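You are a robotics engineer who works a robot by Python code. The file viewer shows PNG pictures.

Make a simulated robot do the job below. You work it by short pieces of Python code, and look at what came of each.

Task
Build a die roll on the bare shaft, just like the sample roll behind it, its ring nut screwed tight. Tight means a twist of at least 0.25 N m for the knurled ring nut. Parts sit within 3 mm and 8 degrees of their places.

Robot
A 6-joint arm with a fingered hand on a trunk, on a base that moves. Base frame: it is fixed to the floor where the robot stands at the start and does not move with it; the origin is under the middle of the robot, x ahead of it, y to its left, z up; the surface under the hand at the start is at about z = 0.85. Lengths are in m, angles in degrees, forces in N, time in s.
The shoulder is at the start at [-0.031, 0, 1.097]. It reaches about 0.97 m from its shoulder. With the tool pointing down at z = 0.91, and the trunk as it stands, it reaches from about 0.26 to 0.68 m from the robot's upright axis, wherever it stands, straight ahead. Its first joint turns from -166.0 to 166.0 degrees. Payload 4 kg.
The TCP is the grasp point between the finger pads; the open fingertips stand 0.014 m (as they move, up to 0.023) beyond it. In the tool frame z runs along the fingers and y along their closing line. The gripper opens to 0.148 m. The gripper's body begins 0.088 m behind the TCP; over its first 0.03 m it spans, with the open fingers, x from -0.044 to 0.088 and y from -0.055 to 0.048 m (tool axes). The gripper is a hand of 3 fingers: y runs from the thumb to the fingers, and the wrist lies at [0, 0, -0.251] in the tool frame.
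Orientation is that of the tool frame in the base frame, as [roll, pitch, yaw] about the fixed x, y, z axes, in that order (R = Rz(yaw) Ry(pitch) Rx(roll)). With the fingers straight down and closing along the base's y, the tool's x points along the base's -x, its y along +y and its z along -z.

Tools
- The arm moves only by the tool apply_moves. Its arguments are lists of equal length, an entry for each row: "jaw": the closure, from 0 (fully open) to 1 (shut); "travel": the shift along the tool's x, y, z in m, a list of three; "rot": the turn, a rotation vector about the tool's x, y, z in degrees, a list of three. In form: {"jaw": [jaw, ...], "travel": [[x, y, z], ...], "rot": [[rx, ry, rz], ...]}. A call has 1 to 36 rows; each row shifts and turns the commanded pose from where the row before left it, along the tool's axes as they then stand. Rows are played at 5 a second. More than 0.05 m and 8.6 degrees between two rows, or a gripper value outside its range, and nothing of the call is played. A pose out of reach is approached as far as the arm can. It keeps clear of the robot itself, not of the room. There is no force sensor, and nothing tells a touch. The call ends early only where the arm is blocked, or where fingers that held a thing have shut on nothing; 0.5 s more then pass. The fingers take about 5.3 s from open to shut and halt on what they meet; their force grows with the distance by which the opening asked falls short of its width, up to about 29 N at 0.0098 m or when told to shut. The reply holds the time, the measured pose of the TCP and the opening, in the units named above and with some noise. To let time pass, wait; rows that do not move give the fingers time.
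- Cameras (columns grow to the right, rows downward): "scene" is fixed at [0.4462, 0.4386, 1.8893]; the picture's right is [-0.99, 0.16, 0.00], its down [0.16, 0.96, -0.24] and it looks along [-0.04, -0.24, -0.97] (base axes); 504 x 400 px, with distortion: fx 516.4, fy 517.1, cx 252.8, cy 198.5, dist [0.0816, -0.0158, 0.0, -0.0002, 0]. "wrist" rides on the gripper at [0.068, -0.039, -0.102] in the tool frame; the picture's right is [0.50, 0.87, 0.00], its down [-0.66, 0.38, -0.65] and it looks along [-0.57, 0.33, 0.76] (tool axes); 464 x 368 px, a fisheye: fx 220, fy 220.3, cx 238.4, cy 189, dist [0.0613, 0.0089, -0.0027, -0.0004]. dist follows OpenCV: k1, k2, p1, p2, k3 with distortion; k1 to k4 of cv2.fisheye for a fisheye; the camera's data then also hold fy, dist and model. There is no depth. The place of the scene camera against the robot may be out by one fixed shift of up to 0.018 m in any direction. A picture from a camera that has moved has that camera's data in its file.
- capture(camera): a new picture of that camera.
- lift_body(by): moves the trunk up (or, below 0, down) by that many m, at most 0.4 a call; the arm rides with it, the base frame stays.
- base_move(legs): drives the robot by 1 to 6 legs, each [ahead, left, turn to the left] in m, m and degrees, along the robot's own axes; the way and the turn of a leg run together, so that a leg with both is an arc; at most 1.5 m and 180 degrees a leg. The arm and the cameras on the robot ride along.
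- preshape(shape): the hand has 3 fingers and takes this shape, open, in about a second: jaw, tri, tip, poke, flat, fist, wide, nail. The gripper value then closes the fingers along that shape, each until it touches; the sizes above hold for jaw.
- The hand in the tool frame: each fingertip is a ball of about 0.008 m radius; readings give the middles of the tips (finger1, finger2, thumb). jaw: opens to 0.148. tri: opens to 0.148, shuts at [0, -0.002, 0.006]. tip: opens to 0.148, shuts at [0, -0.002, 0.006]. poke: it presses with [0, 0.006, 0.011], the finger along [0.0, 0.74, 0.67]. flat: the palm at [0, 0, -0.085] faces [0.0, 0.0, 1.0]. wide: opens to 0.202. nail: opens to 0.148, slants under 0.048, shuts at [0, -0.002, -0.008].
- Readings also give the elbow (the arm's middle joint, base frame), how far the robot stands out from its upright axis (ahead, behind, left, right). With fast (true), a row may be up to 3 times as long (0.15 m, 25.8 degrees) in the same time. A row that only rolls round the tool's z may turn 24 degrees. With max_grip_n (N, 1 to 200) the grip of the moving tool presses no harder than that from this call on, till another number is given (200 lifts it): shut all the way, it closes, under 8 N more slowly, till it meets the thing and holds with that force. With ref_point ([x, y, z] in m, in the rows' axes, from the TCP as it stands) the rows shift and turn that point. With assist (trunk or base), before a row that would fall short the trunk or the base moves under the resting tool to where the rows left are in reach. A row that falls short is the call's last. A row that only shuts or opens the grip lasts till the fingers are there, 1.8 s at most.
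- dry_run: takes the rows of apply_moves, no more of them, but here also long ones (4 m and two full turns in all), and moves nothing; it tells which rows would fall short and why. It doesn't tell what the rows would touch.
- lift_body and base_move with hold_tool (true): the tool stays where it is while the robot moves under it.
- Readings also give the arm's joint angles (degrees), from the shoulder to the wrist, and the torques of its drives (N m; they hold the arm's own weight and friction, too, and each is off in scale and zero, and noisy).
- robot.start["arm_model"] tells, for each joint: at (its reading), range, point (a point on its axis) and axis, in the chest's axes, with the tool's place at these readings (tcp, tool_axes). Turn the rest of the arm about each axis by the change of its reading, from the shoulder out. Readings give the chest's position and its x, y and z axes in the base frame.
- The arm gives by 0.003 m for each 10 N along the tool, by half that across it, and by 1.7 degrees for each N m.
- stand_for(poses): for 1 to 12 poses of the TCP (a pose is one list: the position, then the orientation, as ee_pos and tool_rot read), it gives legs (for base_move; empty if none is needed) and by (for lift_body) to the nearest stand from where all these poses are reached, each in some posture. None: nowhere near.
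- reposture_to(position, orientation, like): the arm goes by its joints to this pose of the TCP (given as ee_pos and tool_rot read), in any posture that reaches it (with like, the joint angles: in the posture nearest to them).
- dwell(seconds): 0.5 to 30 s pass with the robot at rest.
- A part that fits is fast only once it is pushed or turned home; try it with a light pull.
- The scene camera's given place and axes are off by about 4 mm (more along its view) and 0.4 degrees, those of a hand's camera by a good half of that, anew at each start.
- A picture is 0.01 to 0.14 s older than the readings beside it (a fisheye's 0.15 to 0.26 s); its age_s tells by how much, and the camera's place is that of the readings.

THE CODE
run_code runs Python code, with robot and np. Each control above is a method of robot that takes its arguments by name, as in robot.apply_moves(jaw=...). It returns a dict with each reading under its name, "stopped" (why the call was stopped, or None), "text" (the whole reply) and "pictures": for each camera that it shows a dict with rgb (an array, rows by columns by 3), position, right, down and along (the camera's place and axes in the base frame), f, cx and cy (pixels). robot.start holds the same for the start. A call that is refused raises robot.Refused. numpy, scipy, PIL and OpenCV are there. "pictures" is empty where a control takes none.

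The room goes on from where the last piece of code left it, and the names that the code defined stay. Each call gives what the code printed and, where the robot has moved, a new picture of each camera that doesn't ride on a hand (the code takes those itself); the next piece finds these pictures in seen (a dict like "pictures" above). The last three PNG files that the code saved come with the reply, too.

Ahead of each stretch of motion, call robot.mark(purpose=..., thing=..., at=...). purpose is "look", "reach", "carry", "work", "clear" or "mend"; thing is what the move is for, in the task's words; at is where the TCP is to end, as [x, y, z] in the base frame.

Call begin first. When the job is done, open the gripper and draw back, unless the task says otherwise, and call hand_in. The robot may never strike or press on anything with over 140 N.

Request:
begin()

```text
The code runs in /workdir/runs/start0.
t: 0.0
ee_pos: [0.3319, 0.0935, 1.2455]
tool_rot: [-180.0, 0.0, 180.0]
width: 0.1478
shape: jaw
fingertips: [[0.0709, 0.0414, 0.0055], [-0.0714, 0.0409, 0.0051], [0.0007, -0.0815, 0.0062]]
joint angles: [-17.5, -10.0, 0.0, 93.7, -2.7, 87.8, -72.6]
joint torques: [0.46, -7.99, -0.16, -7.41, -0.07, 0.04, -0.04]
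elbow: [0.0024, -0.0077, 1.4735]
trunk travel left (down, up): [-0.249, 0.068]
robot x, y, heading: [-0.001, -0.0008, 0.0]
stands out: [0.415, 0.293, 0.335, 0.26]
chest position: [-0.0596, 0.0, 1.1012]
chest axes: [[0.988, 0.0, -0.1547], [0.0, 1.0, 0.0], [0.1547, 0.0, 0.988]]
at 0 s; pictures: scene
```

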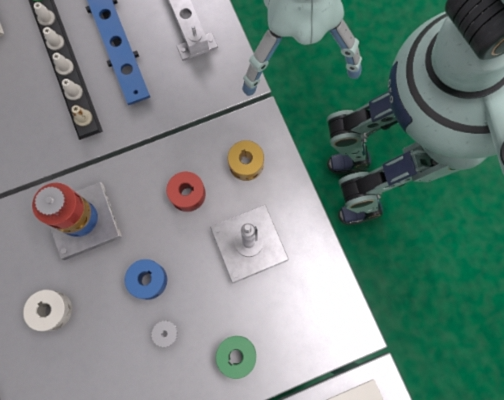

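```python
import cv2, json
from PIL import Image
s=robot.start
for k,v in s.items():
    if k not in('pictures','text'): print(k,v)
print({k:v for k,v in s['pictures']['scene'].items() if k!='rgb'})
r=robot.capture(camera='scene'); P0=r['pictures']['scene']
r=robot.capture(camera='wrist'); W0=r['pictures']['wrist']
print({k:v for k,v in W0.items() if k!='rgb'})
def save(rgb,name,box=None,sc=3):
    im=Image.fromarray(np.asarray(rgb).astype(np.uint8))
    if box: im=im.crop(box)
    im.resize((int(im.width*sc),int(im.height*sc)),Image.BICUBIC).save(name)
save(P0['rgb'],'a.png',sc=3)
save(W0['rgb'],'b.png',sc=3)
```

```text
stopped None
t 0.0
ee_pos [0.3319, 0.0935, 1.2455]
tool_rot [-180.0, 0.0, 180.0]
width 0.1478
shape jaw
fingertips [[0.0709, 0.0414, 0.0055], [-0.0714, 0.0409, 0.0051], [0.0007, -0.0815, 0.0062]]
joint angles [-17.5, -10.0, 0.0, 93.7, -2.7, 87.8, -72.6]
joint torques [0.46, -7.99, -0.16, -7.41, -0.07, 0.04, -0.04]
elbow [0.0024, -0.0077, 1.4735]
trunk travel left (down, up) [-0.249, 0.068]
robot x, y, heading [-0.001, -0.0008, 0.0]
stands out [0.415, 0.293, 0.335, 0.26]
chest position [-0.0596, 0.0, 1.1012]
chest axes [[0.988, 0.0, -0.1547], [0.0, 1.0, 0.0], [0.1547, 0.0, 0.988]]
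arm_model {'at': [-17.5, -10.02, 0.0, 93.73, -2.67, 87.77, -72.59], 'range': [[-164.0, 164.0], [-84.0, 118.0], [0.0, 0.0], [2.0, 147.0], [-164.0, 164.0], [-115.0, 115.0], [-172.0, 172.0]], 'point': [[0.03, 0.0, -0.1675], [0.03, 0.0, 0.0], [0.0114, -0.0059, 0.1106], [0.0036, -0.0083, 0.3753], [0.1044, 0.0235, 0.4252], [0.3272, 0.0937, 0.451], [0.3381, 0.0937, 0.3818]], 'axis': [[0.0, 0.0, -1.0], [-0.3008, 0.9537, 0.0], [0.0, 0.0, 0.0], [-0.3008, 0.9537, 0.0], [0.9479, 0.299, 0.1096], [-0.2956, 0.9542, -0.0463], [0.1552, 0.0001, -0.9879]], 'slides': [False, False, False, False, False, False, False], 'tcp': [0.3661, 0.0938, 0.2033], 'tool_axes': [[-0.9879, 0.0001, -0.1552], [0.0001, 1.0, 0.0001], [0.1552, 0.0001, -0.9879]]}
{'position': array([0.4462, 0.4386, 1.8893]), 'right': array([-0.9864,  0.1644,  0.    ]), 'down': array([ 0.1595,  0.9571, -0.242 ]), 'along': array([-0.0398, -0.2387, -0.9703]), 'f': 516.4, 'cx': 252.8, 'cy': 198.5, 'fy': 517.1, 'dist': array([ 0.0816, -0.0158,  0.    , -0.0002,  0.    ]), 'model': 'radial', 'age_s': 0.016}
{'position': array([0.2639, 0.0559, 1.3484]), 'right': array([-0.501 ,  0.8655, -0.    ]), 'down': array([0.6541, 0.3787, 0.6548]), 'along': array([ 0.5667,  0.3279, -0.7558]), 'f': 220.0, 'cx': 238.4, 'cy': 189.0, 'fy': 220.3, 'dist': array([ 0.0613,  0.0089, -0.0027, -0.0004]), 'model': 'fisheye', 'age_s': 0.201}
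at 0 s; pictures: a.png, b.png
```

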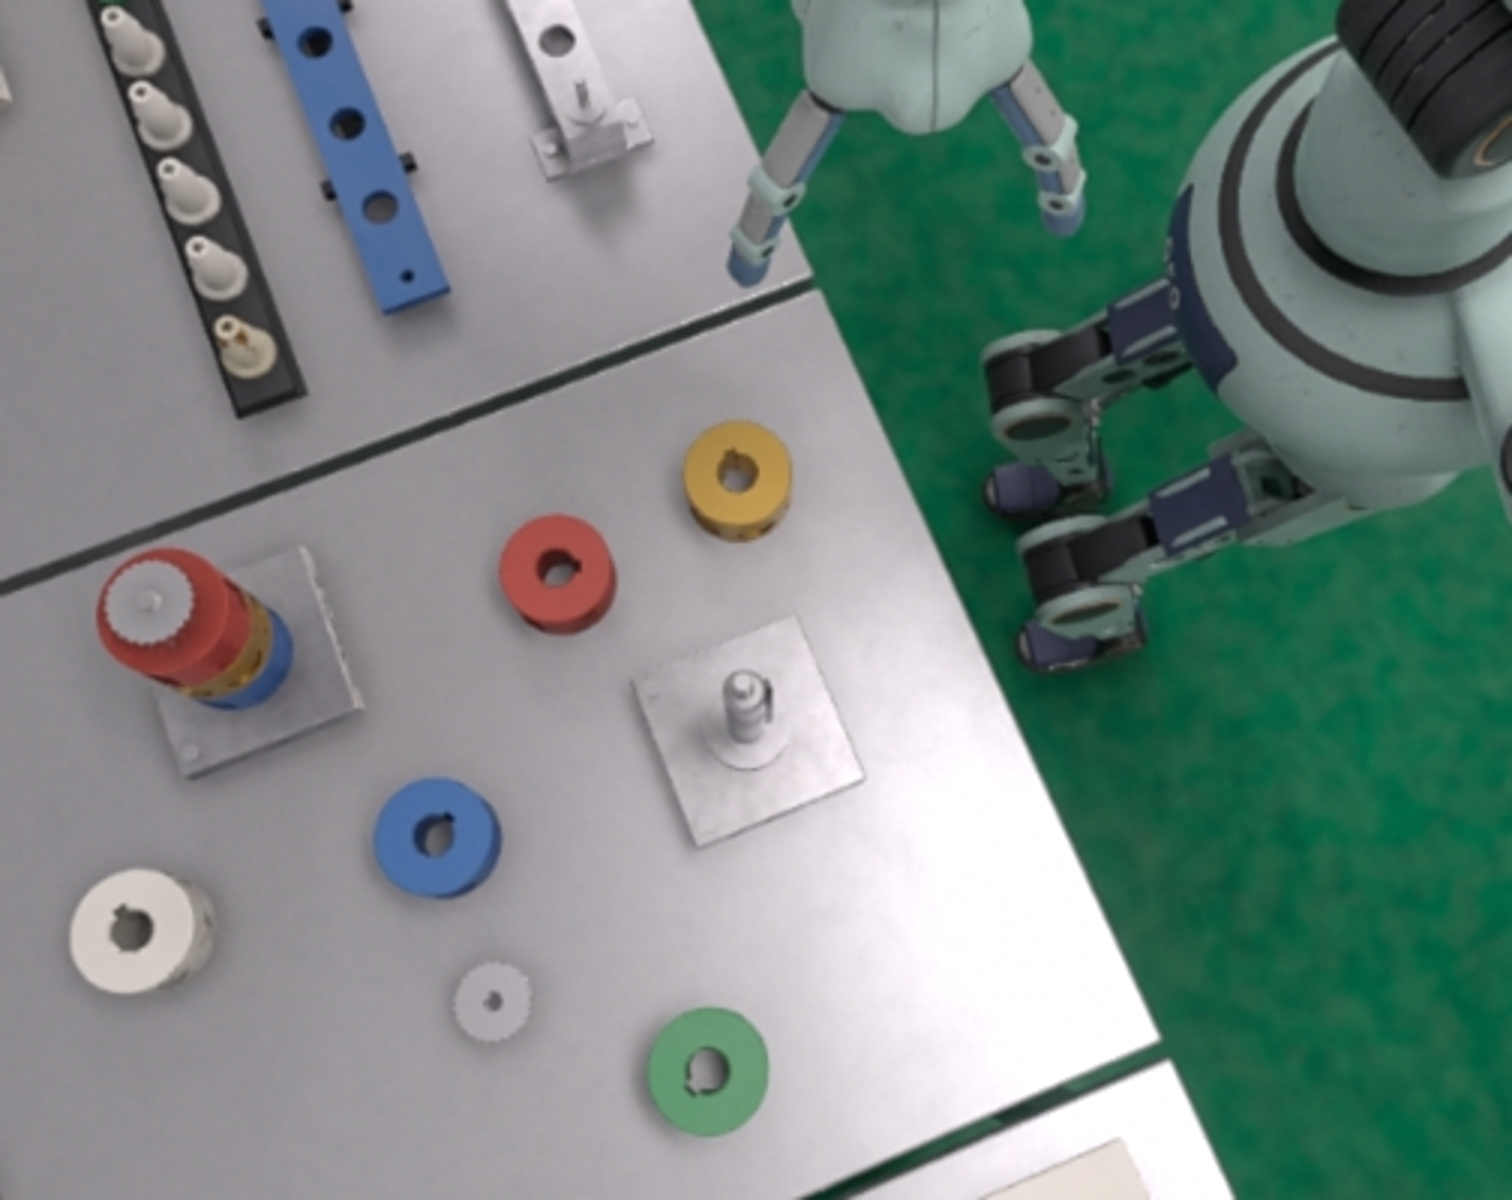

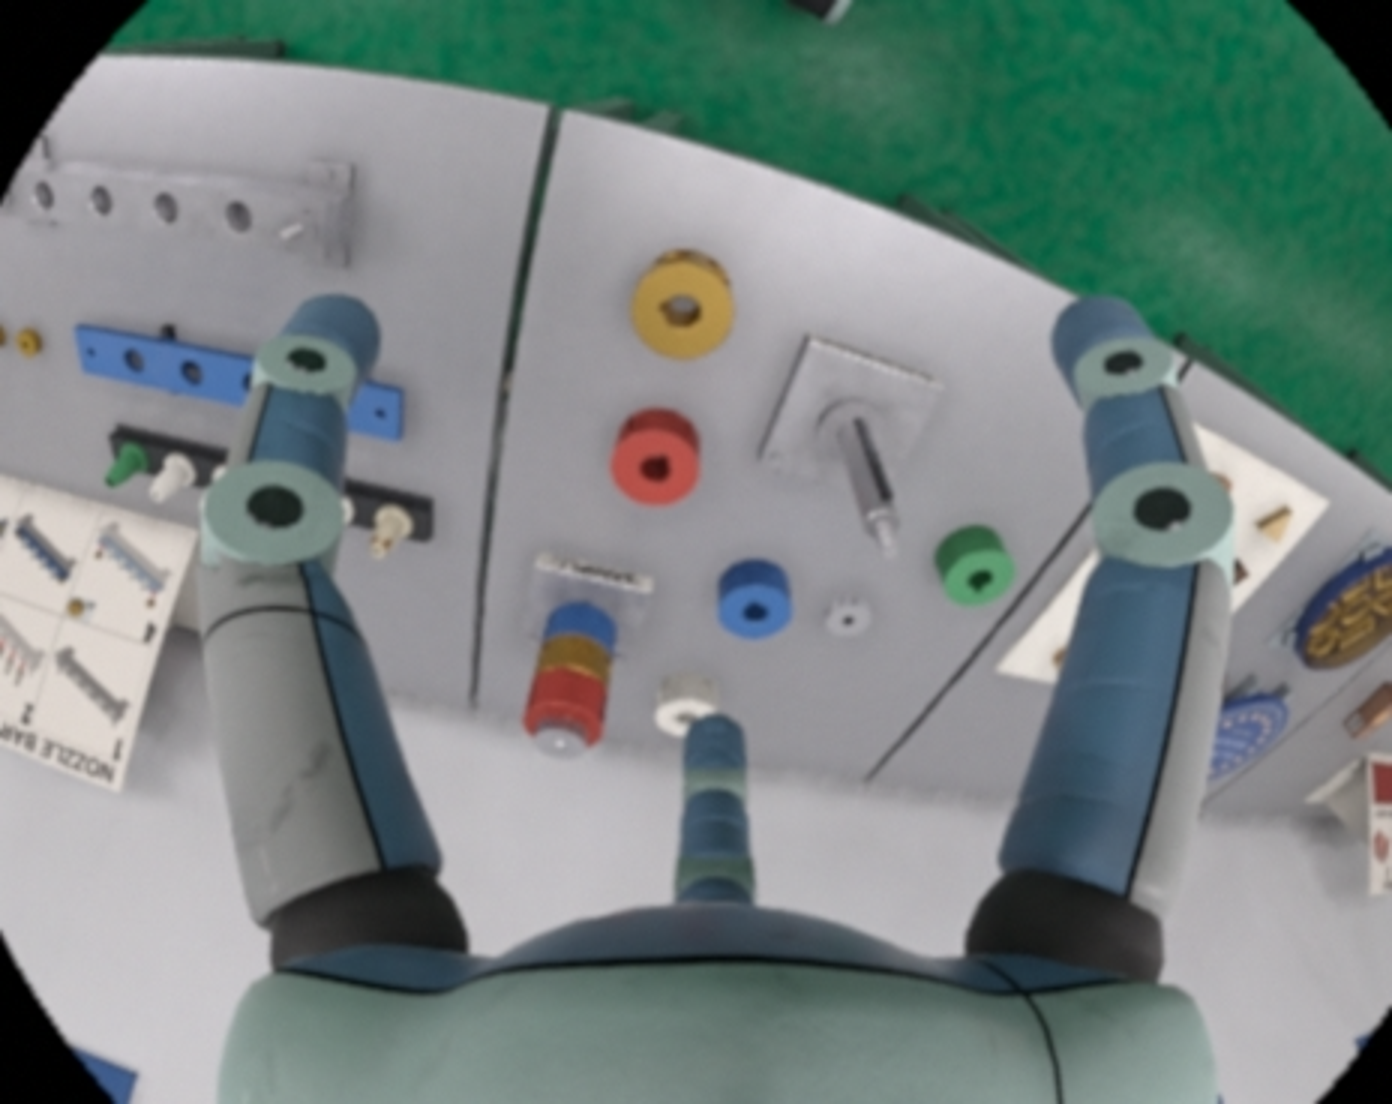

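```python
def avg(cam,n=8):
    ps=[robot.capture(camera=cam)['pictures'][cam] for i in range(n)]
    p=dict(ps[-1]); p['rgb']=np.mean([q['rgb'].astype(float) for q in ps],0)
    for k in('position','right','down','along'): p[k]=np.mean([q[k] for q in ps],0)
    return p
P0=avg('scene',12); W0=avg('wrist',12)
save(P0['rgb'],'a.png',(15,160,195,360),7)
save(P0['rgb'],'c.png',(150,125,310,390),6)
save(W0['rgb'],'b.png',(160,70,350,265),7)
```

```text
at 0 s; pictures: a.png, c.png, b.png
```

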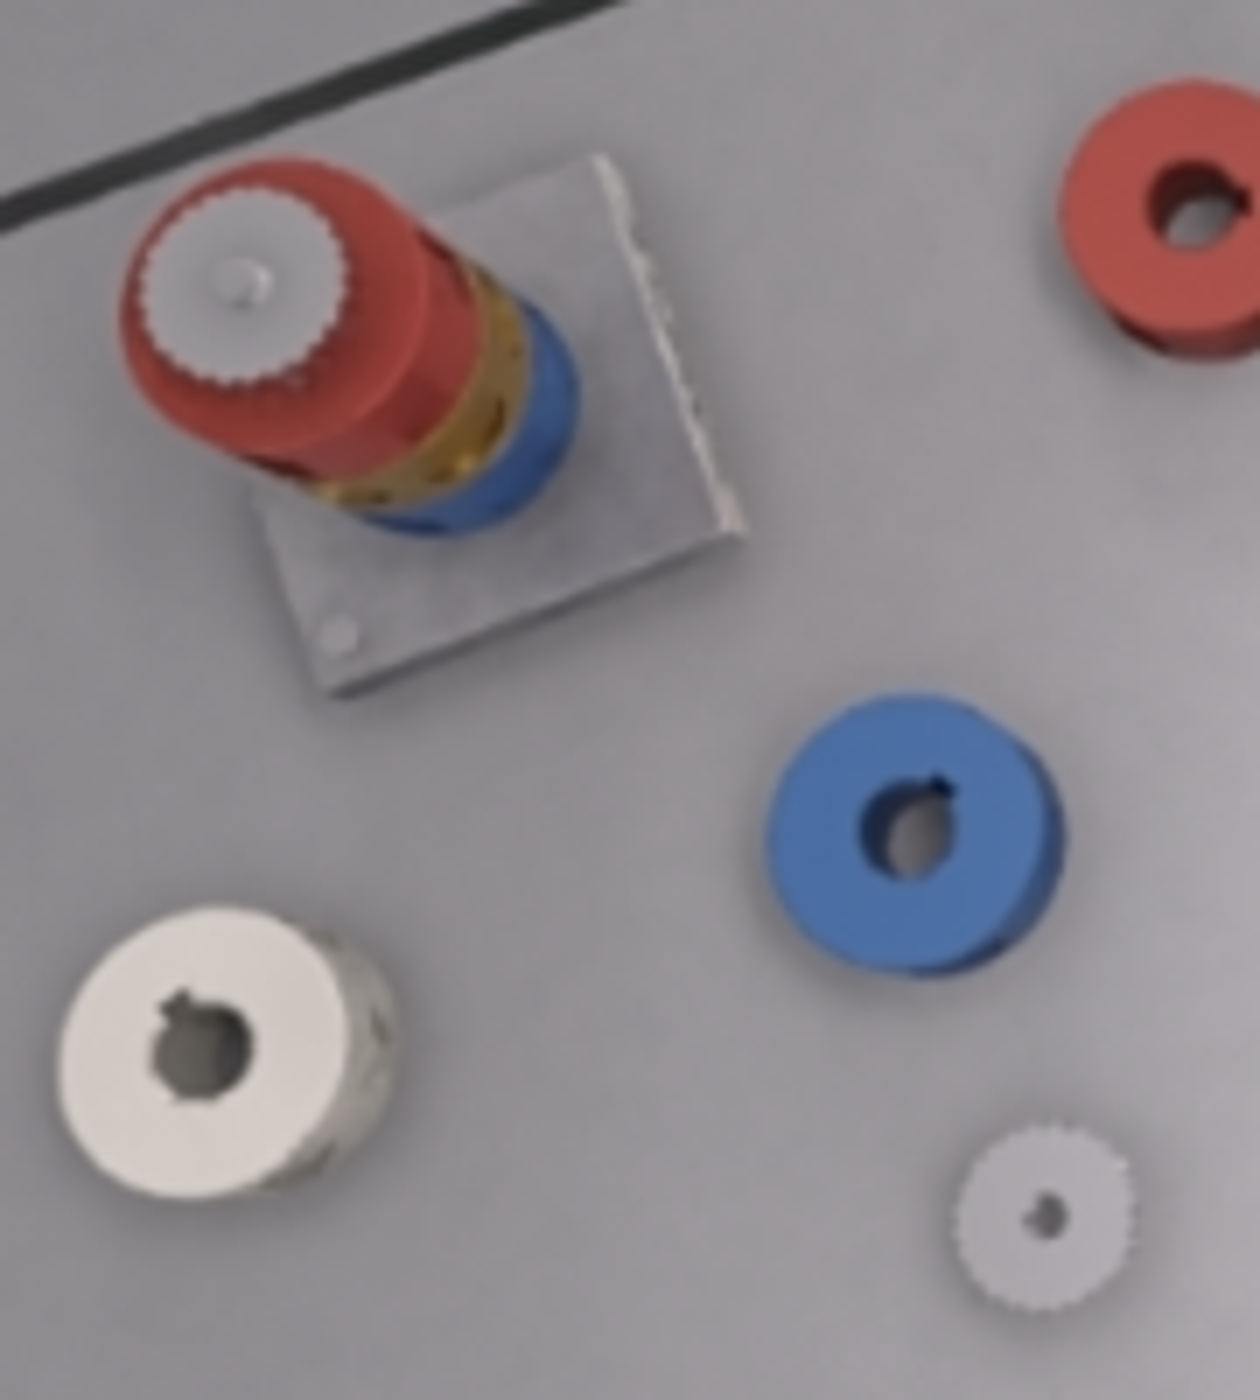

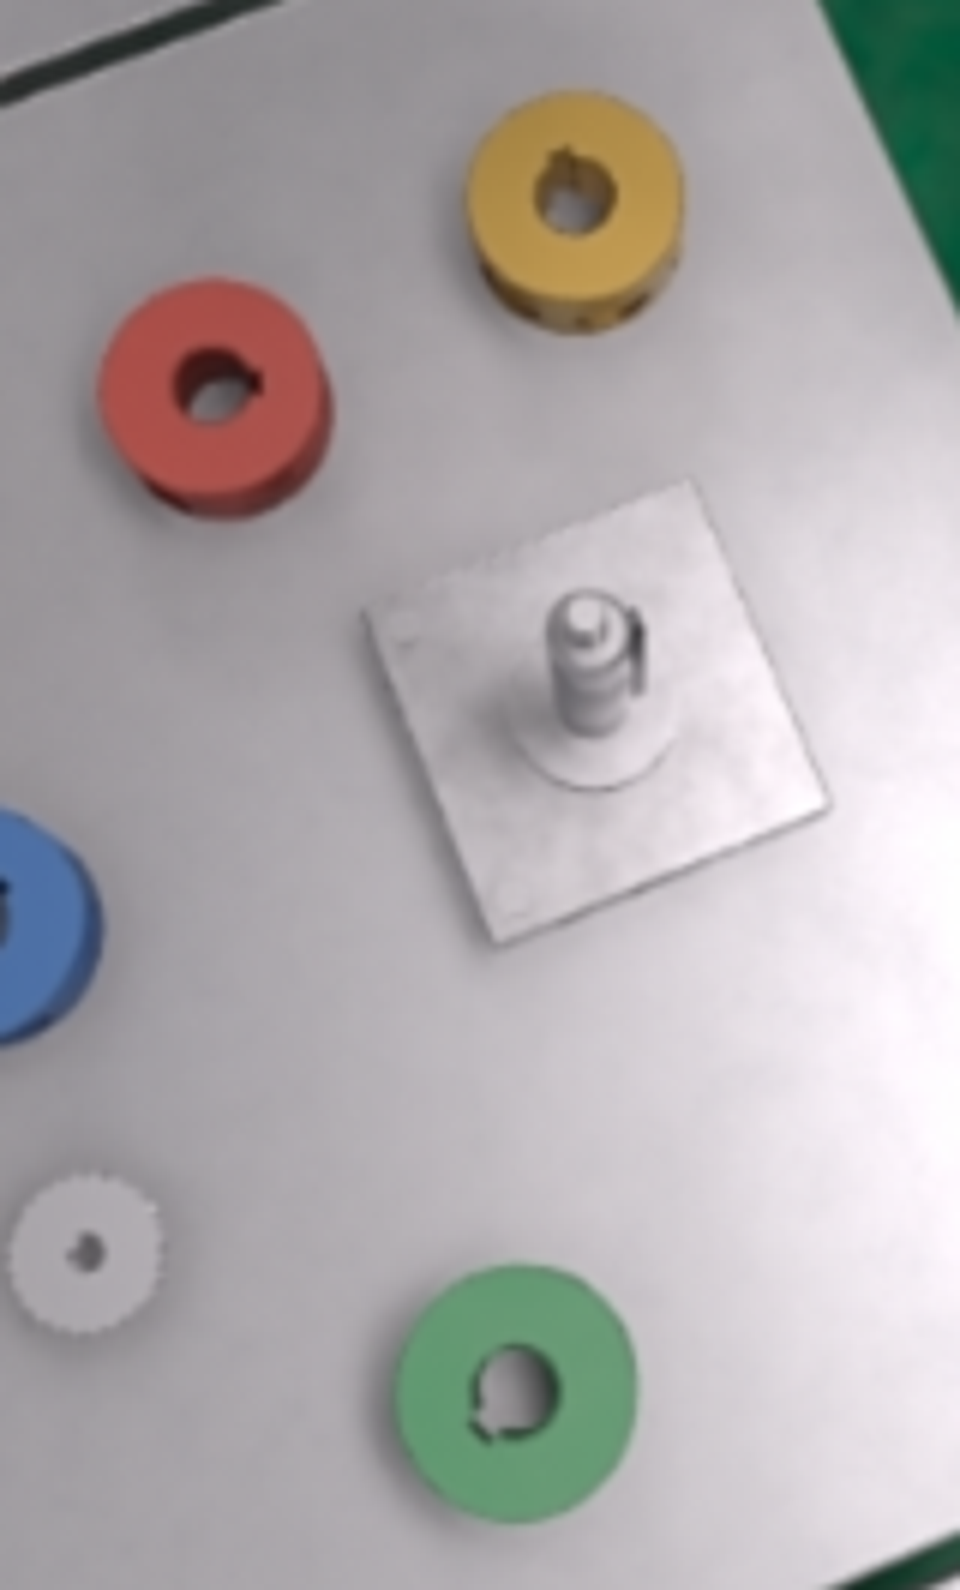

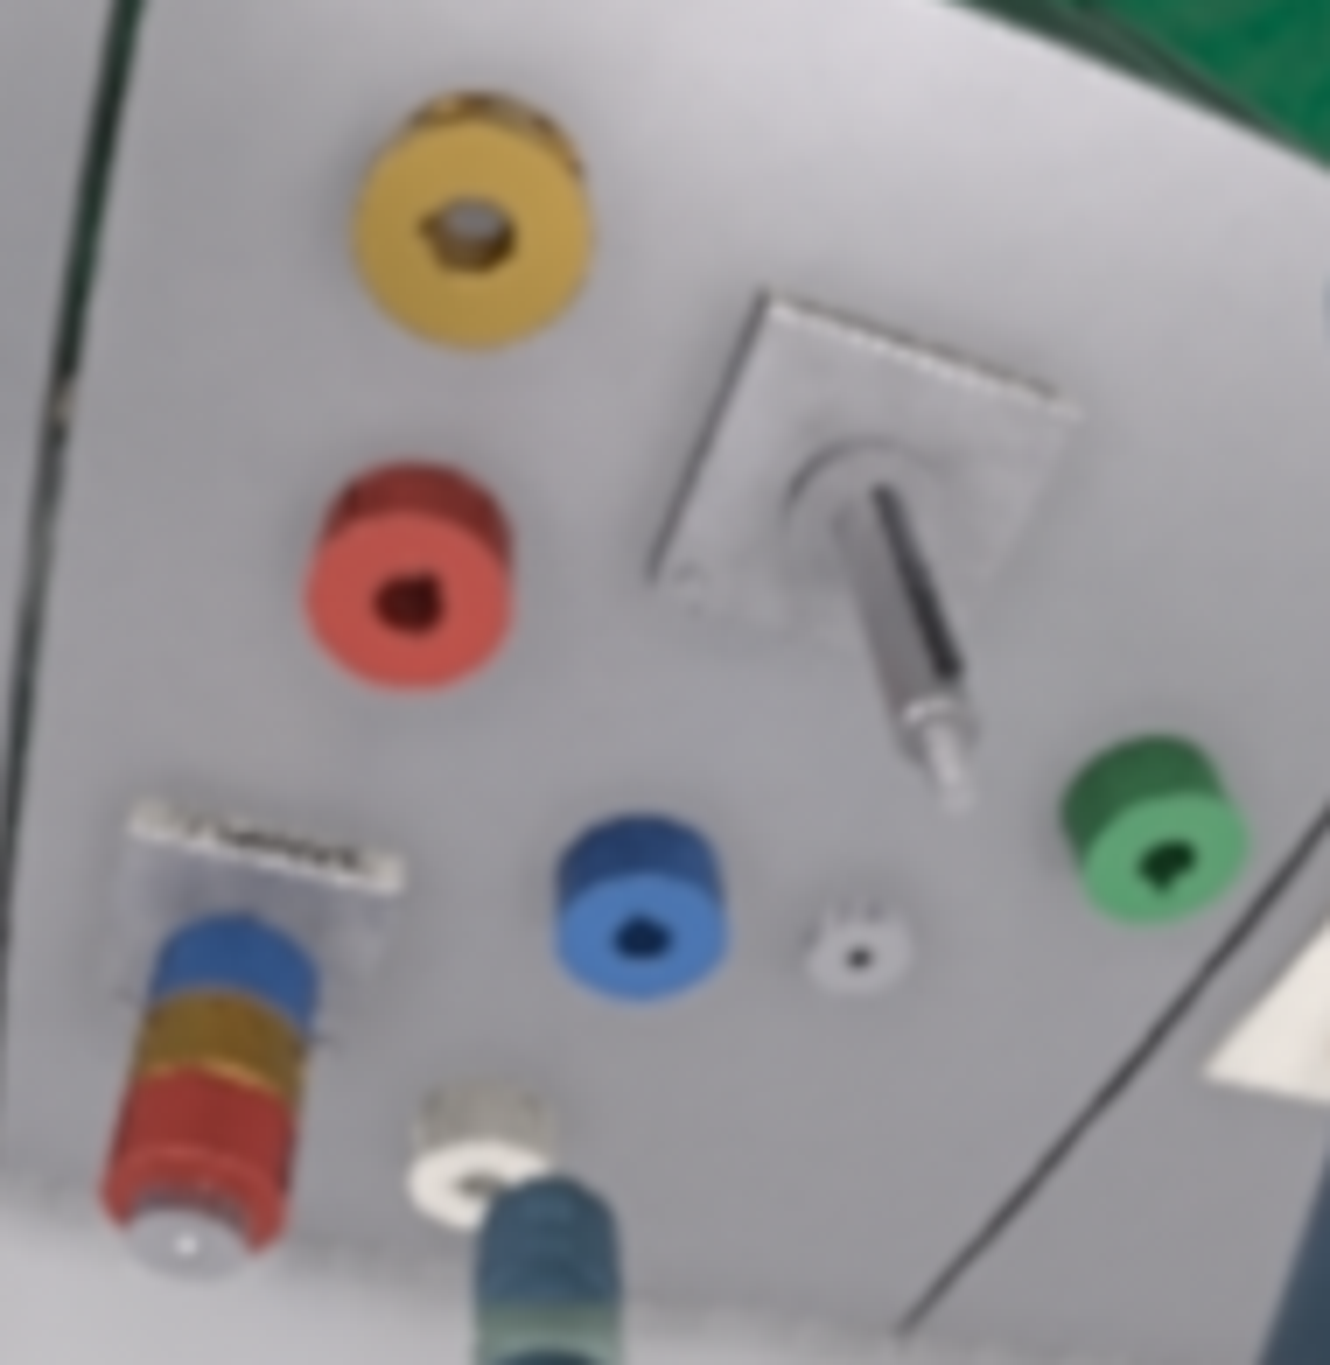

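```python
from scipy.spatial.transform import Rotation as Rot
from scipy.optimize import least_squares
from scipy import ndimage as ndi
def camR(p):
    M=np.array([p['right'],p['down'],p['along']],float)
    U,S,Vt=np.linalg.svd(M); return U@Vt
def proj(p,X):
    X=np.atleast_2d(X); c=(X-p['position'])@camR(p).T
    d=p['dist']
    if p['model']=='fisheye':
        r=np.hypot(c[:,0],c[:,1]); th=np.arctan2(r,c[:,2])
        td=th*(1+d[0]*th**2+d[1]*th**4+d[2]*th**6+d[3]*th**8)
        x=c[:,0]/np.maximum(r,1e-12)*td; y=c[:,1]/np.maximum(r,1e-12)*td
    else:
        a=c[:,0]/c[:,2]; b=c[:,1]/c[:,2]; r2=a*a+b*b
        k=1+d[0]*r2+d[1]*r2**2+d[4]*r2**3
        x=a*k+2*d[2]*a*b+d[3]*(r2+2*a*a); y=b*k+d[2]*(r2+2*b*b)+2*d[3]*a*b
    return np.c_[p['f']*x+p['cx'],p['fy']*y+p['cy']]
def ray(p,uv):
    uv=np.atleast_2d(np.array(uv,float)); d=p['dist']
    x=(uv[:,0]-p['cx'])/p['f']; y=(uv[:,1]-p['cy'])/p['fy']
    if p['model']=='fisheye':
        td=np.hypot(x,y); th=td.copy()
        for i in range(30): th=td/(1+d[0]*th**2+d[1]*th**4+d[2]*th**6+d[3]*th**8)
        c=np.c_[np.sin(th)*x/td,np.sin(th)*y/td,np.cos(th)]
    else:
        K=np.array([[p['f'],0,p['cx']],[0,p['fy'],p['cy']],[0,0,1]])
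        u=cv2.undistortPoints(uv.reshape(-1,1,2),K,np.array(d)).reshape(-1,2)
        c=np.c_[u,np.ones(len(u))]; c/=np.linalg.norm(c,axis=1)[:,None]
    return c@camR(p)
def onz(p,uv,z):
    d=ray(p,uv); t=(z-p['position'][2])/d[:,2]
    return p['position']+d*t[:,None]
def tri(obs):
    A=np.zeros((3,3));b=np.zeros(3);L=[]
    for p,uv in obs:
        d=ray(p,uv)[0]; M=np.eye(3)-np.outer(d,d); A+=M; b+=M@p['position']; L.append((M,p['position']))
    X=np.linalg.solve(A,b)
    return X,[M@(X-o) for M,o in L]
np.set_printoptions(precision=4,suppress=True,linewidth=160)
def A(x,y): return (15+x/7-.5,160+y/7-.5)
def C(x,y): return (150+x/6-.5,125+y/6-.5)
def B(x,y): return (160+x/7-.5,70+y/7-.5)
pts={'yellow':(C(576,195),B(472,236)),'red':(C(212,385),B(410,602)),'blue':(A(907,830),B(642,938)),'green':(C(516,1392),B(1166,862)),'nut':(A(1044,1217),B(858,957)),
'white':(A(203,1052),B(485,1186)),'tip':(C(585,612),B(957,797)),'stip':(A(238,281),B(187,1244)),'pl1':(C(690,480),B(768,305)),'pl2':(C(830,803),B(1082,412)),'pl3':(C(363,608),B(655,587)),'tab':((820/3-.5,291/3-.5),(562/3-.5,110/3-.5))}
for k,(a,b) in pts.items():
    X,e=tri([(P0,a),(W0,b)]); print(k,X,e[0])
```

```text
yellow [0.406  0.1105 0.9069] [-0.0003  0.0002 -0.0001]
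red [0.5342 0.1542 0.8994] [-0.001   0.001  -0.0004]
blue [0.635  0.3135 0.8931] [-0.0002  0.0002 -0.0001]
green [0.4876 0.4816 0.8934] [ 0.002 -0.001  0.   ]
nut [0.6156 0.4189 0.8687] [ 0.001  -0.0007  0.0002]
white [0.8241 0.3402 0.8907] [-0.0007  0.0008 -0.0003]
tip [0.4292 0.2754 1.0401] [ 0.0004 -0.0002  0.    ]
stip [0.7508 0.1752 1.028 ] [-0.0018  0.003  -0.0016]
pl1 [0.3849 0.2063 0.8824] [ 0.0011 -0.0006  0.0001]
pl2 [0.3586 0.3197 0.8806] [ 0.0015 -0.0007 -0.0001]
pl3 [0.497  0.2319 0.8787] [-0.0009  0.0007 -0.0002]
tab [ 0.3267 -0.0233  0.8767] [ 0.0004 -0.0004  0.0001]
at 0 s; pictures: none, as the robot has not moved
```

```python
def samp(p,uv,order=3):
    im=p['rgb'].astype(float)
    if '_sp' not in p: p['_sp']=[ndi.spline_filter(im[...,c],3,mode='nearest') for c in range(3)]
    return np.stack([ndi.map_coordinates(p['_sp'][c],[uv[...,1],uv[...,0]],order=3,prefilter=False,mode='nearest') for c in range(3)],-1)
def rect(p,c,half=0.05,n=400):
    # top view: picture right=+x, up=+y
    g=np.linspace(-half,half,n); xx,yy=np.meshgrid(g,-g)
    X=np.c_[xx.ravel()+c[0],yy.ravel()+c[1],np.full(n*n,c[2])]
    return np.clip(samp(p,proj(p,X)).reshape(n,n,3),0,255)
ims=[];SC={}
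for k in ['yellow','red','blue','green','white','nut']:
    z=0.893 if k!='nut' else 0.868
    c=onz(P0,pts[k][0],z)[0]; SC[k]=c; print(k,c)
    ims.append(rect(P0,c))
save(np.vstack([np.hstack(ims[:3]),np.hstack(ims[3:])]),'a.png',sc=1.2)
save(P0['rgb'],'b.png',(225,210,275,262),20)
save(W0['rgb'],'c.png',(262,120,312,192),18)
```

```text
yellow [0.4057 0.1056 0.893 ]
red [0.5358 0.1513 0.893 ]
blue [0.6353 0.3133 0.893 ]
green [0.4857 0.4826 0.893 ]
white [0.824  0.3395 0.893 ]
nut [0.6147 0.4196 0.868 ]
at 0 s; pictures: a.png, b.png, c.png
```

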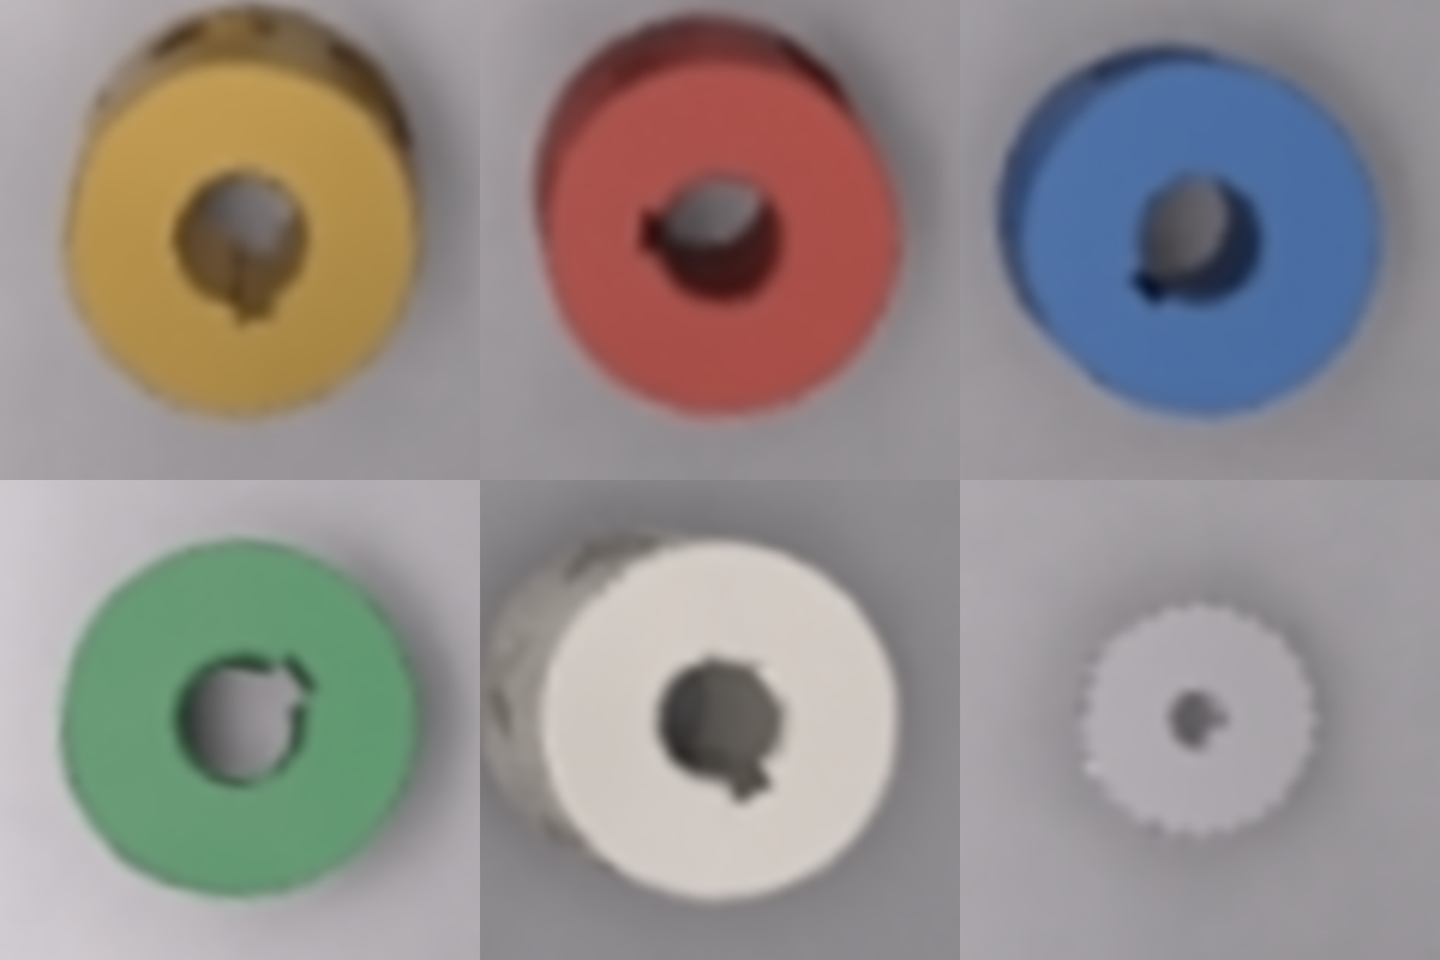

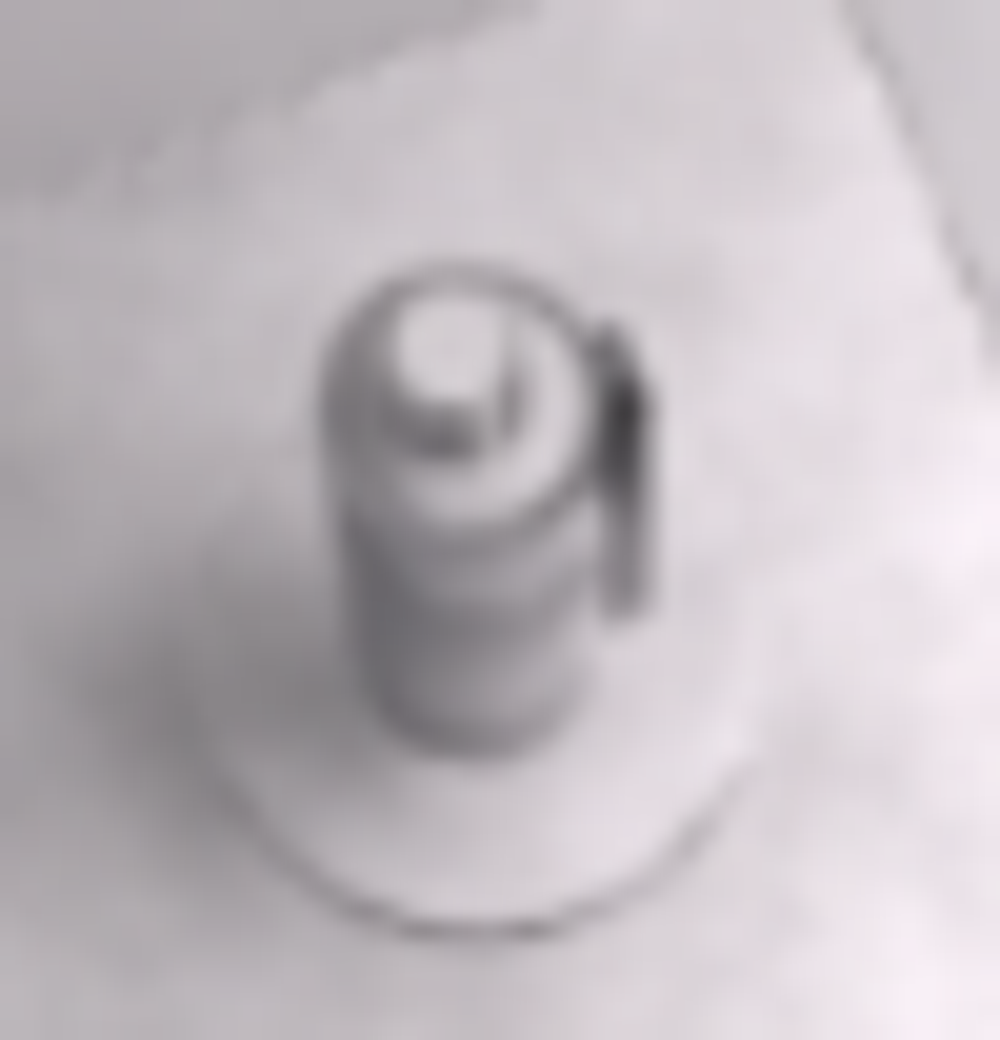

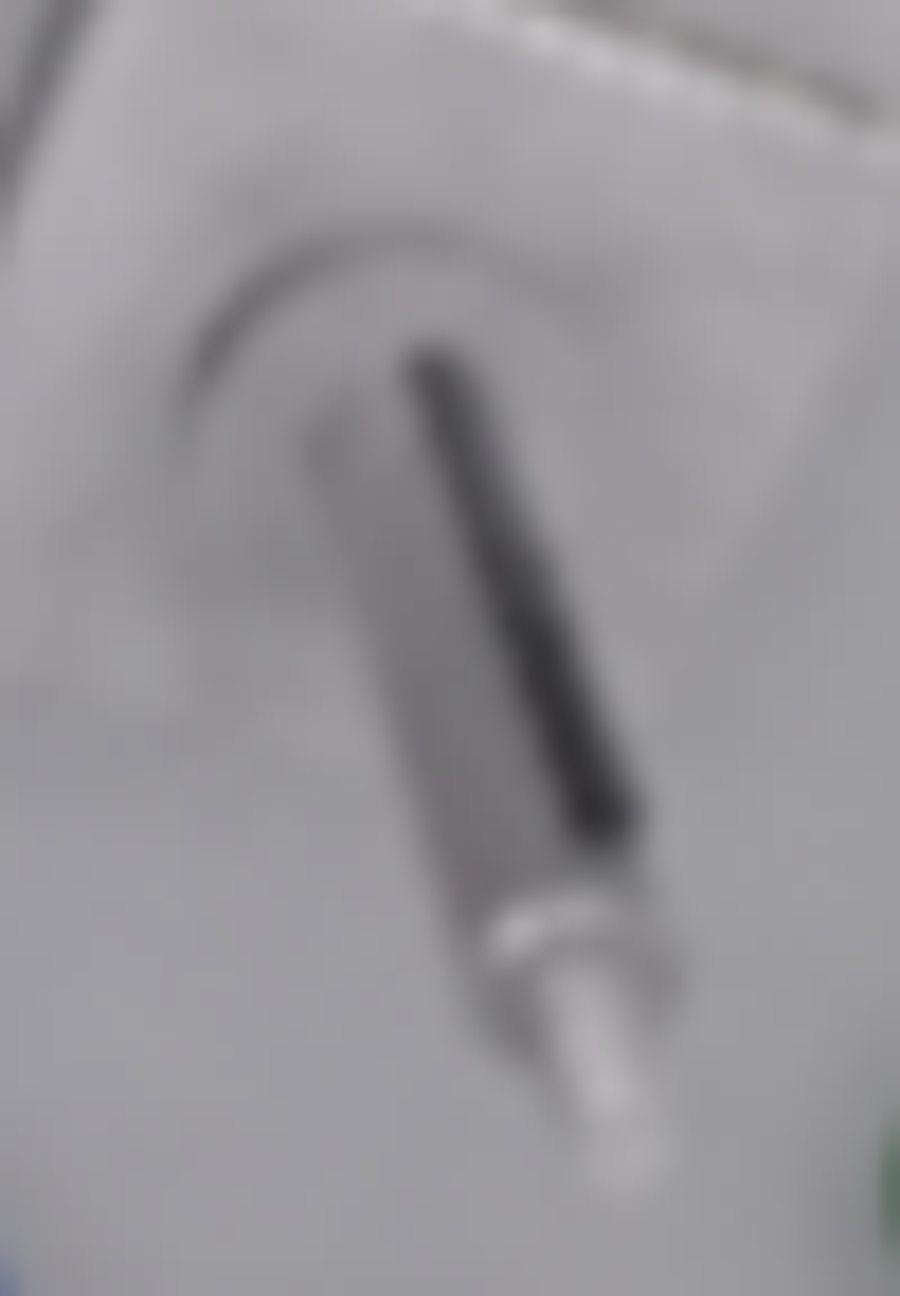

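```python
for i in range(4):
    r=robot.capture(camera='wrist'); w=r['pictures']['wrist']
    print([k for k in r.keys()] if i==0 else '', r.get('ee_pos'), r.get('tool_rot'), w['position'],w['along'],w['right'])
print(r['text'])
def edges(p,X,N,rng,n=41,sign=None,chan=None):
    # X: 3D points, N: 3D normals, search +-rng (m); returns pixel of strongest colour step and strength
    ts=np.linspace(-rng,rng,n)
    Q=X[:,None,:]+N[:,None,:]*ts[None,:,None]
    uv=proj(p,Q.reshape(-1,3)).reshape(len(X),n,2)
    I=samp(p,uv)
    if chan is not None: I=(I@np.array(chan,float))[...,None]
    ds=np.linalg.norm(np.gradient(uv,axis=1),axis=2)
    G=np.gradient(I,axis=1)/ds[...,None]
    g=np.linalg.norm(G,axis=2) if sign is None else sign*G.sum(2)
    j=np.argmax(g,1); ok=(j>0)&(j<n-1); j=np.clip(j,1,n-2); i=np.arange(len(X))
    a,b,c=g[i,j-1],g[i,j],g[i,j+1]; dj=np.clip(0.5*(a-c)/(a-2*b+c-1e-9),-1,1)
    t=ts[j]+dj*(ts[1]-ts[0])
    return proj(p,X+N*t[:,None]),b*ok,t
def circ(c,r,an): 
    N=np.c_[np.cos(an),np.sin(an),0*an]; return np.array(c)+r*N,N
def fitcirc(p,c,r,rng=0.004,an=None,minG=3,it=3,**kw):
    c=np.array(c,float)
    if an is None: an=np.radians(np.arange(0,360,4.))
    for k in range(it):
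        X,N=circ(c,r,an); uv,g,t=edges(p,X,N,rng if k==0 else rng*0.6,**kw); ok=g>minG
        Q=onz(p,uv[ok],c[2])
        f=lambda x: np.hypot(Q[:,0]-x[0],Q[:,1]-x[1])-x[2]
        s=least_squares(f,[c[0],c[1],r],loss='cauchy',f_scale=0.0003); c[:2]=s.x[:2]; r=s.x[2]
    res=f(s.x); good=np.abs(res)<max(0.0004,2.5*1.48*np.median(np.abs(res)))
    return c,r,uv[ok][good],np.std(res[good])
for k in ['yellow','red','blue','green','white']:
    for p,uv in((P0,pts[k][0]),(W0,pts[k][1])):
        c=onz(p,uv,0.893)[0]
        a=fitcirc(p,c,0.037); b=fitcirc(p,a[0],0.0135,0.003)
        print(k,p['model'],a[0],round(a[1],4),len(a[2]),round(a[3],5),'|',b[0],round(b[1],4),len(b[2]))
```

```text
['stopped', 'text', 'taken', 'pictures'] None None [0.2639 0.0559 1.3484] [ 0.5667  0.3279 -0.7558] [-0.501   0.8655 -0.    ]
 None None [0.2639 0.0559 1.3484] [ 0.5667  0.3279 -0.7558] [-0.501   0.8655 -0.    ]
 None None [0.2639 0.0559 1.3484] [ 0.5667  0.3279 -0.7558] [-0.501   0.8655 -0.    ]
 None None [0.2639 0.0559 1.3484] [ 0.5667  0.3279 -0.7558] [-0.501   0.8655 -0.    ]
taken
yellow radial [0.4057 0.1053 0.893 ] 0.0371 83 0.00046 | [0.4061 0.1059 0.893 ] 0.0142 77
yellow fisheye [0.4113 0.1131 0.893 ] 0.0363 80 0.00035 | [0.41   0.1123 0.893 ] 0.0126 80
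red radial [0.5363 0.1515 0.893 ] 0.0371 79 0.00034 | [0.5355 0.1518 0.893 ] 0.0133 60
red fisheye [0.5377 0.1563 0.893 ] 0.036 80 0.00029 | [0.5382 0.1569 0.893 ] 0.0116 80
blue radial [0.6358 0.3137 0.893 ] 0.0374 69 0.00018 | [0.6348 0.3135 0.893 ] 0.0133 69
blue fisheye [0.6355 0.314  0.893 ] 0.0361 80 0.00045 | [0.6357 0.3144 0.893 ] 0.0111 79
green radial [0.4856 0.4828 0.893 ] 0.0375 81 0.00046 | [0.4859 0.4824 0.893 ] 0.0139 81
green fisheye [0.4893 0.4807 0.893 ] 0.0359 75 0.0004 | [0.4898 0.4819 0.893 ] 0.0115 71
white radial [0.8239 0.3394 0.893 ] 0.0372 86 0.0002 | [0.8238 0.3394 0.893 ] 0.0126 82
white fisheye [0.8215 0.339  0.893 ] 0.0365 60 0.00056 | [0.8215 0.3387 0.893 ] 0.0111 69
at 0 s; pictures: none, as the robot has not moved
```

```python
from scipy.spatial.transform import Slerp
from scipy.interpolate import PchipInterpolator
def Ry(yaw): return Rot.from_euler('xyz',[180,0,yaw],degrees=True).as_matrix()
CMD={'p':np.array([0.3319,0.0945,1.246]),'yaw':180.,'jaw':0.}
LOG=[]
def show(r):
    LOG.append((dict(CMD),r))
    print('t',r['t'],'stop',r['stopped'],'pos',r['ee_pos'],'rot',r['tool_rot'],'w',r['width'],'cmd',CMD['p'],round(CMD['yaw'],1),round(CMD['jaw'],3))
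    print('  tips',r['fingertips'],'q',r['joint angles'],'tau',r['joint torques'])
def rows_from(ps,yaws,jaws):
    p0=CMD['p'].copy(); y0=CMD['yaw']; T=[];Rr=[]
    for p,y in zip(ps,yaws):
        T.append((Ry(y0).T@(np.array(p)-p0)).tolist()); Rr.append([0,0,float(-(y-y0))]); p0=np.array(p); y0=y
    return dict(jaw=[float(j) for j in jaws],travel=T,rot=Rr)
def plan(wps,v=0.035,w=14,nmin=2):
    # wps: (pos,yaw,jaw); a flowing path through them
    K=[np.r_[CMD['p'],CMD['yaw'],CMD['jaw']]]
    for p,y,j in wps: K.append(np.r_[p if p is not None else K[-1][:3],K[-1][3] if y is None else y,K[-1][4] if j is None else j])
    K=np.array(K); d=np.maximum(np.maximum(np.linalg.norm(np.diff(K[:,:3],axis=0),axis=1)/v,np.abs(np.diff(K[:,3]))/min(w,6.5)),1e-3)
    s=np.r_[0,np.cumsum(d)]; f=PchipInterpolator(s,K)
    n=max(nmin,int(np.ceil(s[-1]))+1)
    while True:
        wt=np.minimum(1,np.minimum(np.arange(n)+1,n-np.arange(n))/2.5); u=np.cumsum(wt)/wt.sum()*s[-1]
        Q=f(u); D=np.diff(np.vstack([K[0],Q]),axis=0)
        if np.linalg.norm(D[:,:3],axis=1).max()<min(0.049,v*1.35) and np.abs(D[:,3]).max()<8.5: break
        n+=1
    return Q
def play(Q,**kw):
    for i in range(0,len(Q),36):
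        q=Q[i:i+36]
        r=robot.apply_moves(**rows_from(q[:,:3],q[:,3],np.clip(q[:,4],0,1)),**kw)
        CMD['p']=q[-1,:3].copy(); CMD['yaw']=float(q[-1,3]); CMD['jaw']=float(q[-1,4])
        show(r)
        if r['stopped']: print(r['text']); break
    return r
def go(wps,v=0.035,w=14,nmin=2,**kw): return play(plan(wps,v,w,nmin),**kw)
VIEWS={'W0':W0}
def wview(name,n=6):
    import time; time.sleep(0.3)
    robot.capture(camera='wrist')
    p=avg('wrist',n); VIEWS[name]=p; p['cmd']=dict(CMD); print(name,p['position'],p['right'],p['along']); return p
Q=plan([([0.47,0.195,1.13],187,0.1)]); print(len(Q))
print(robot.dry_run(**rows_from([[0.635,0.314,0.90],[0.615,0.42,0.875]],[195,195],[0,0]))['text'])
robot.mark(purpose='reach',thing='blue ring',at=[0.635,0.314,0.898])
r=play(Q)
W1=wview('W1'); save(W1['rgb'],'a.png',sc=3)
```

```text
7
would fall short: row 1, 2 (row 1: the arm is stretched; short by 0.023 m and 1.0 degrees; no clear posture reaches the last pose from here; it does with the base 0.2 m ahead and 0.0 to the left; it does with the tool turned by [26.0, -15.0, 0.0] degrees about the base axes; with assist the robot looks for a place from which the rows are in reach)
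fingertips at the last pose, as now bent (base frame): [[0.537, 0.441, 0.87], [0.674, 0.477, 0.87], [0.637, 0.34, 0.87]]
t 1.9 stop None pos [0.4695, 0.1949, 1.1304] rot [180.0, 0.0, -173.2] w 0.1311 cmd [0.47  0.195 1.13 ] 187.0 0.1
  tips [[0.0635, 0.0363, 0.0064], [-0.0638, 0.0377, 0.0066], [-0.0002, -0.0735, 0.0058]] q [-23.4, 16.5, 0.0, 78.2, -3.6, 77.0, -72.9] tau [0.16, -16.83, -0.08, -7.25, 0.0, -0.02, -0.04]
W1 [0.4057 0.1476 1.2317] [-0.5985  0.8012 -0.0007] [ 0.525   0.3916 -0.7557]
at 2 s; pictures: scene, a.png
```

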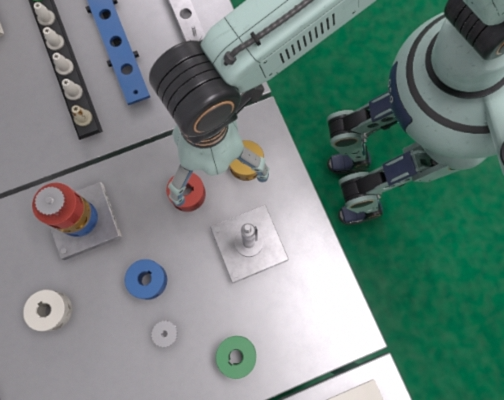

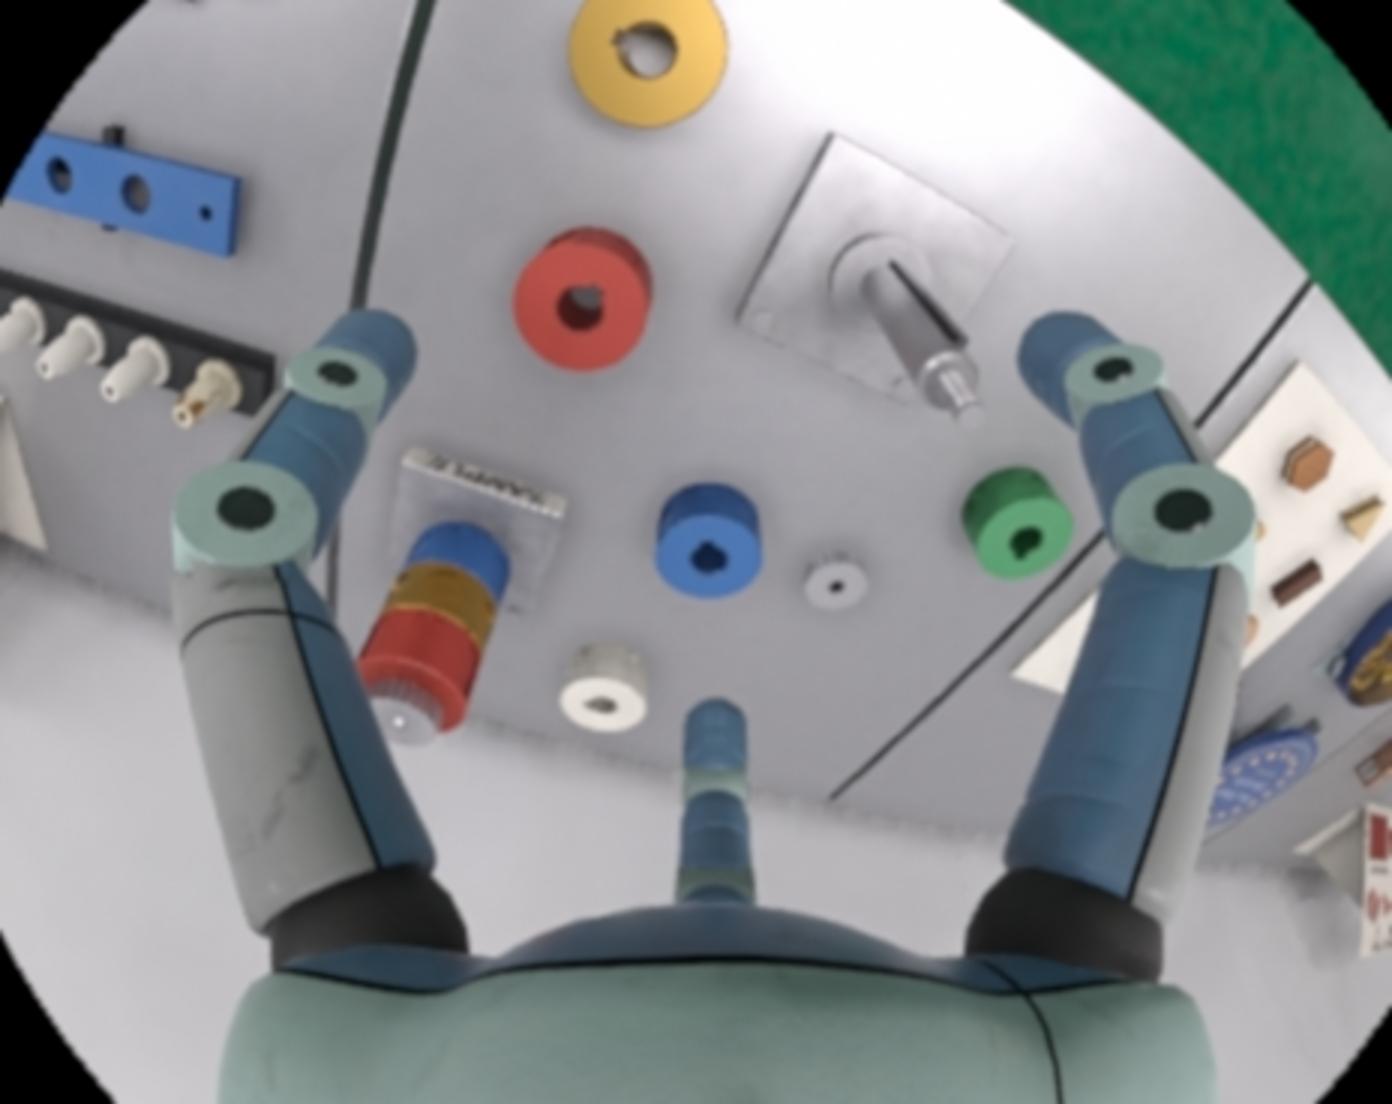

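```python
poses=[[0.635,0.314,0.895,180,0,195],[0.635,0.314,1.0,180,0,195],[0.615,0.42,0.87,180,0,200],[0.615,0.42,1.0,180,0,200],[0.406,0.11,0.895,180,0,253],[0.536,0.154,0.895,180,0,144],[0.43,0.275,1.11,180,0,163],[0.43,0.275,0.94,180,0,163]]
print(robot.stand_for(poses=poses))
print({k:r[k] for k in r if k not in('pictures','text')})
print(onz(P0,[(820/3,291/3),(1160/3,1038/3)],0.85))
for z in (0.05,0.4,0.5): print(z,onz(P0,[(985/3,370/3),(1020/3,550/3),(983/3,490/3),(1018/3,648/3)],z))
for z in (0.9,1.0): print(z,onz(P0,[(1168/3,270/3)],z))
P1=avg('scene',8)
```

```text
{'stopped': None, 'text': 'legs: [[0.075, 0.225, 0.0]]\nby: 0.0', 'legs': [[0.075, 0.225, 0.0]], 'by': 0.0, 'pictures': {}}
{'stopped': None, 't': 1.9, 'ee_pos': [0.4695, 0.1949, 1.1304], 'tool_rot': [180.0, 0.0, -173.2], 'width': 0.1311, 'shape': 'jaw', 'fingertips': [[0.0635, 0.0363, 0.0064], [-0.0638, 0.0377, 0.0066], [-0.0002, -0.0735, 0.0058]], 'joint angles': [-23.4, 16.5, 0.0, 78.2, -3.6, 77.0, -72.9], 'joint torques': [0.16, -16.83, -0.08, -7.25, 0.0, -0.02, -0.04], 'elbow': [0.1534, 0.0573, 1.4198], "joints allow a turn about the tool's z of": [240.0, -100.0], 'trunk travel left (down, up)': [-0.249, 0.068], 'robot x, y, heading': [-0.001, -0.0008, 0.0], 'stands out': [0.545, 0.293, 0.335, 0.26], 'chest position': [-0.0595, 0.0, 1.1012], 'chest axes': [[0.988, 0.0, -0.1547], [0.0, 1.0, 0.0], [0.1547, 0.0, 0.988]]}
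[[ 0.3222 -0.0337  0.85  ]
 [ 0.1984  0.512   0.85  ]]
0.05 [[ 0.0397 -0.2564  0.05  ]
 [ 0.044  -0.0178  0.05  ]
 [ 0.0734 -0.1011  0.05  ]
 [ 0.0715  0.1023  0.05  ]]
0.4 [[ 0.117  -0.1242  0.4   ]
 [ 0.1205  0.069   0.4   ]
 [ 0.1443  0.0016  0.4   ]
 [ 0.1428  0.1663  0.4   ]]
0.5 [[ 0.1391 -0.0864  0.5   ]
 [ 0.1424  0.0939  0.5   ]
 [ 0.1646  0.031   0.5   ]
 [ 0.1632  0.1846  0.5   ]]
0.9 [[0.0897 0.0142 0.9   ]]
1.0 [[0.1257 0.0571 1.    ]]
at 2 s; pictures: scene
```

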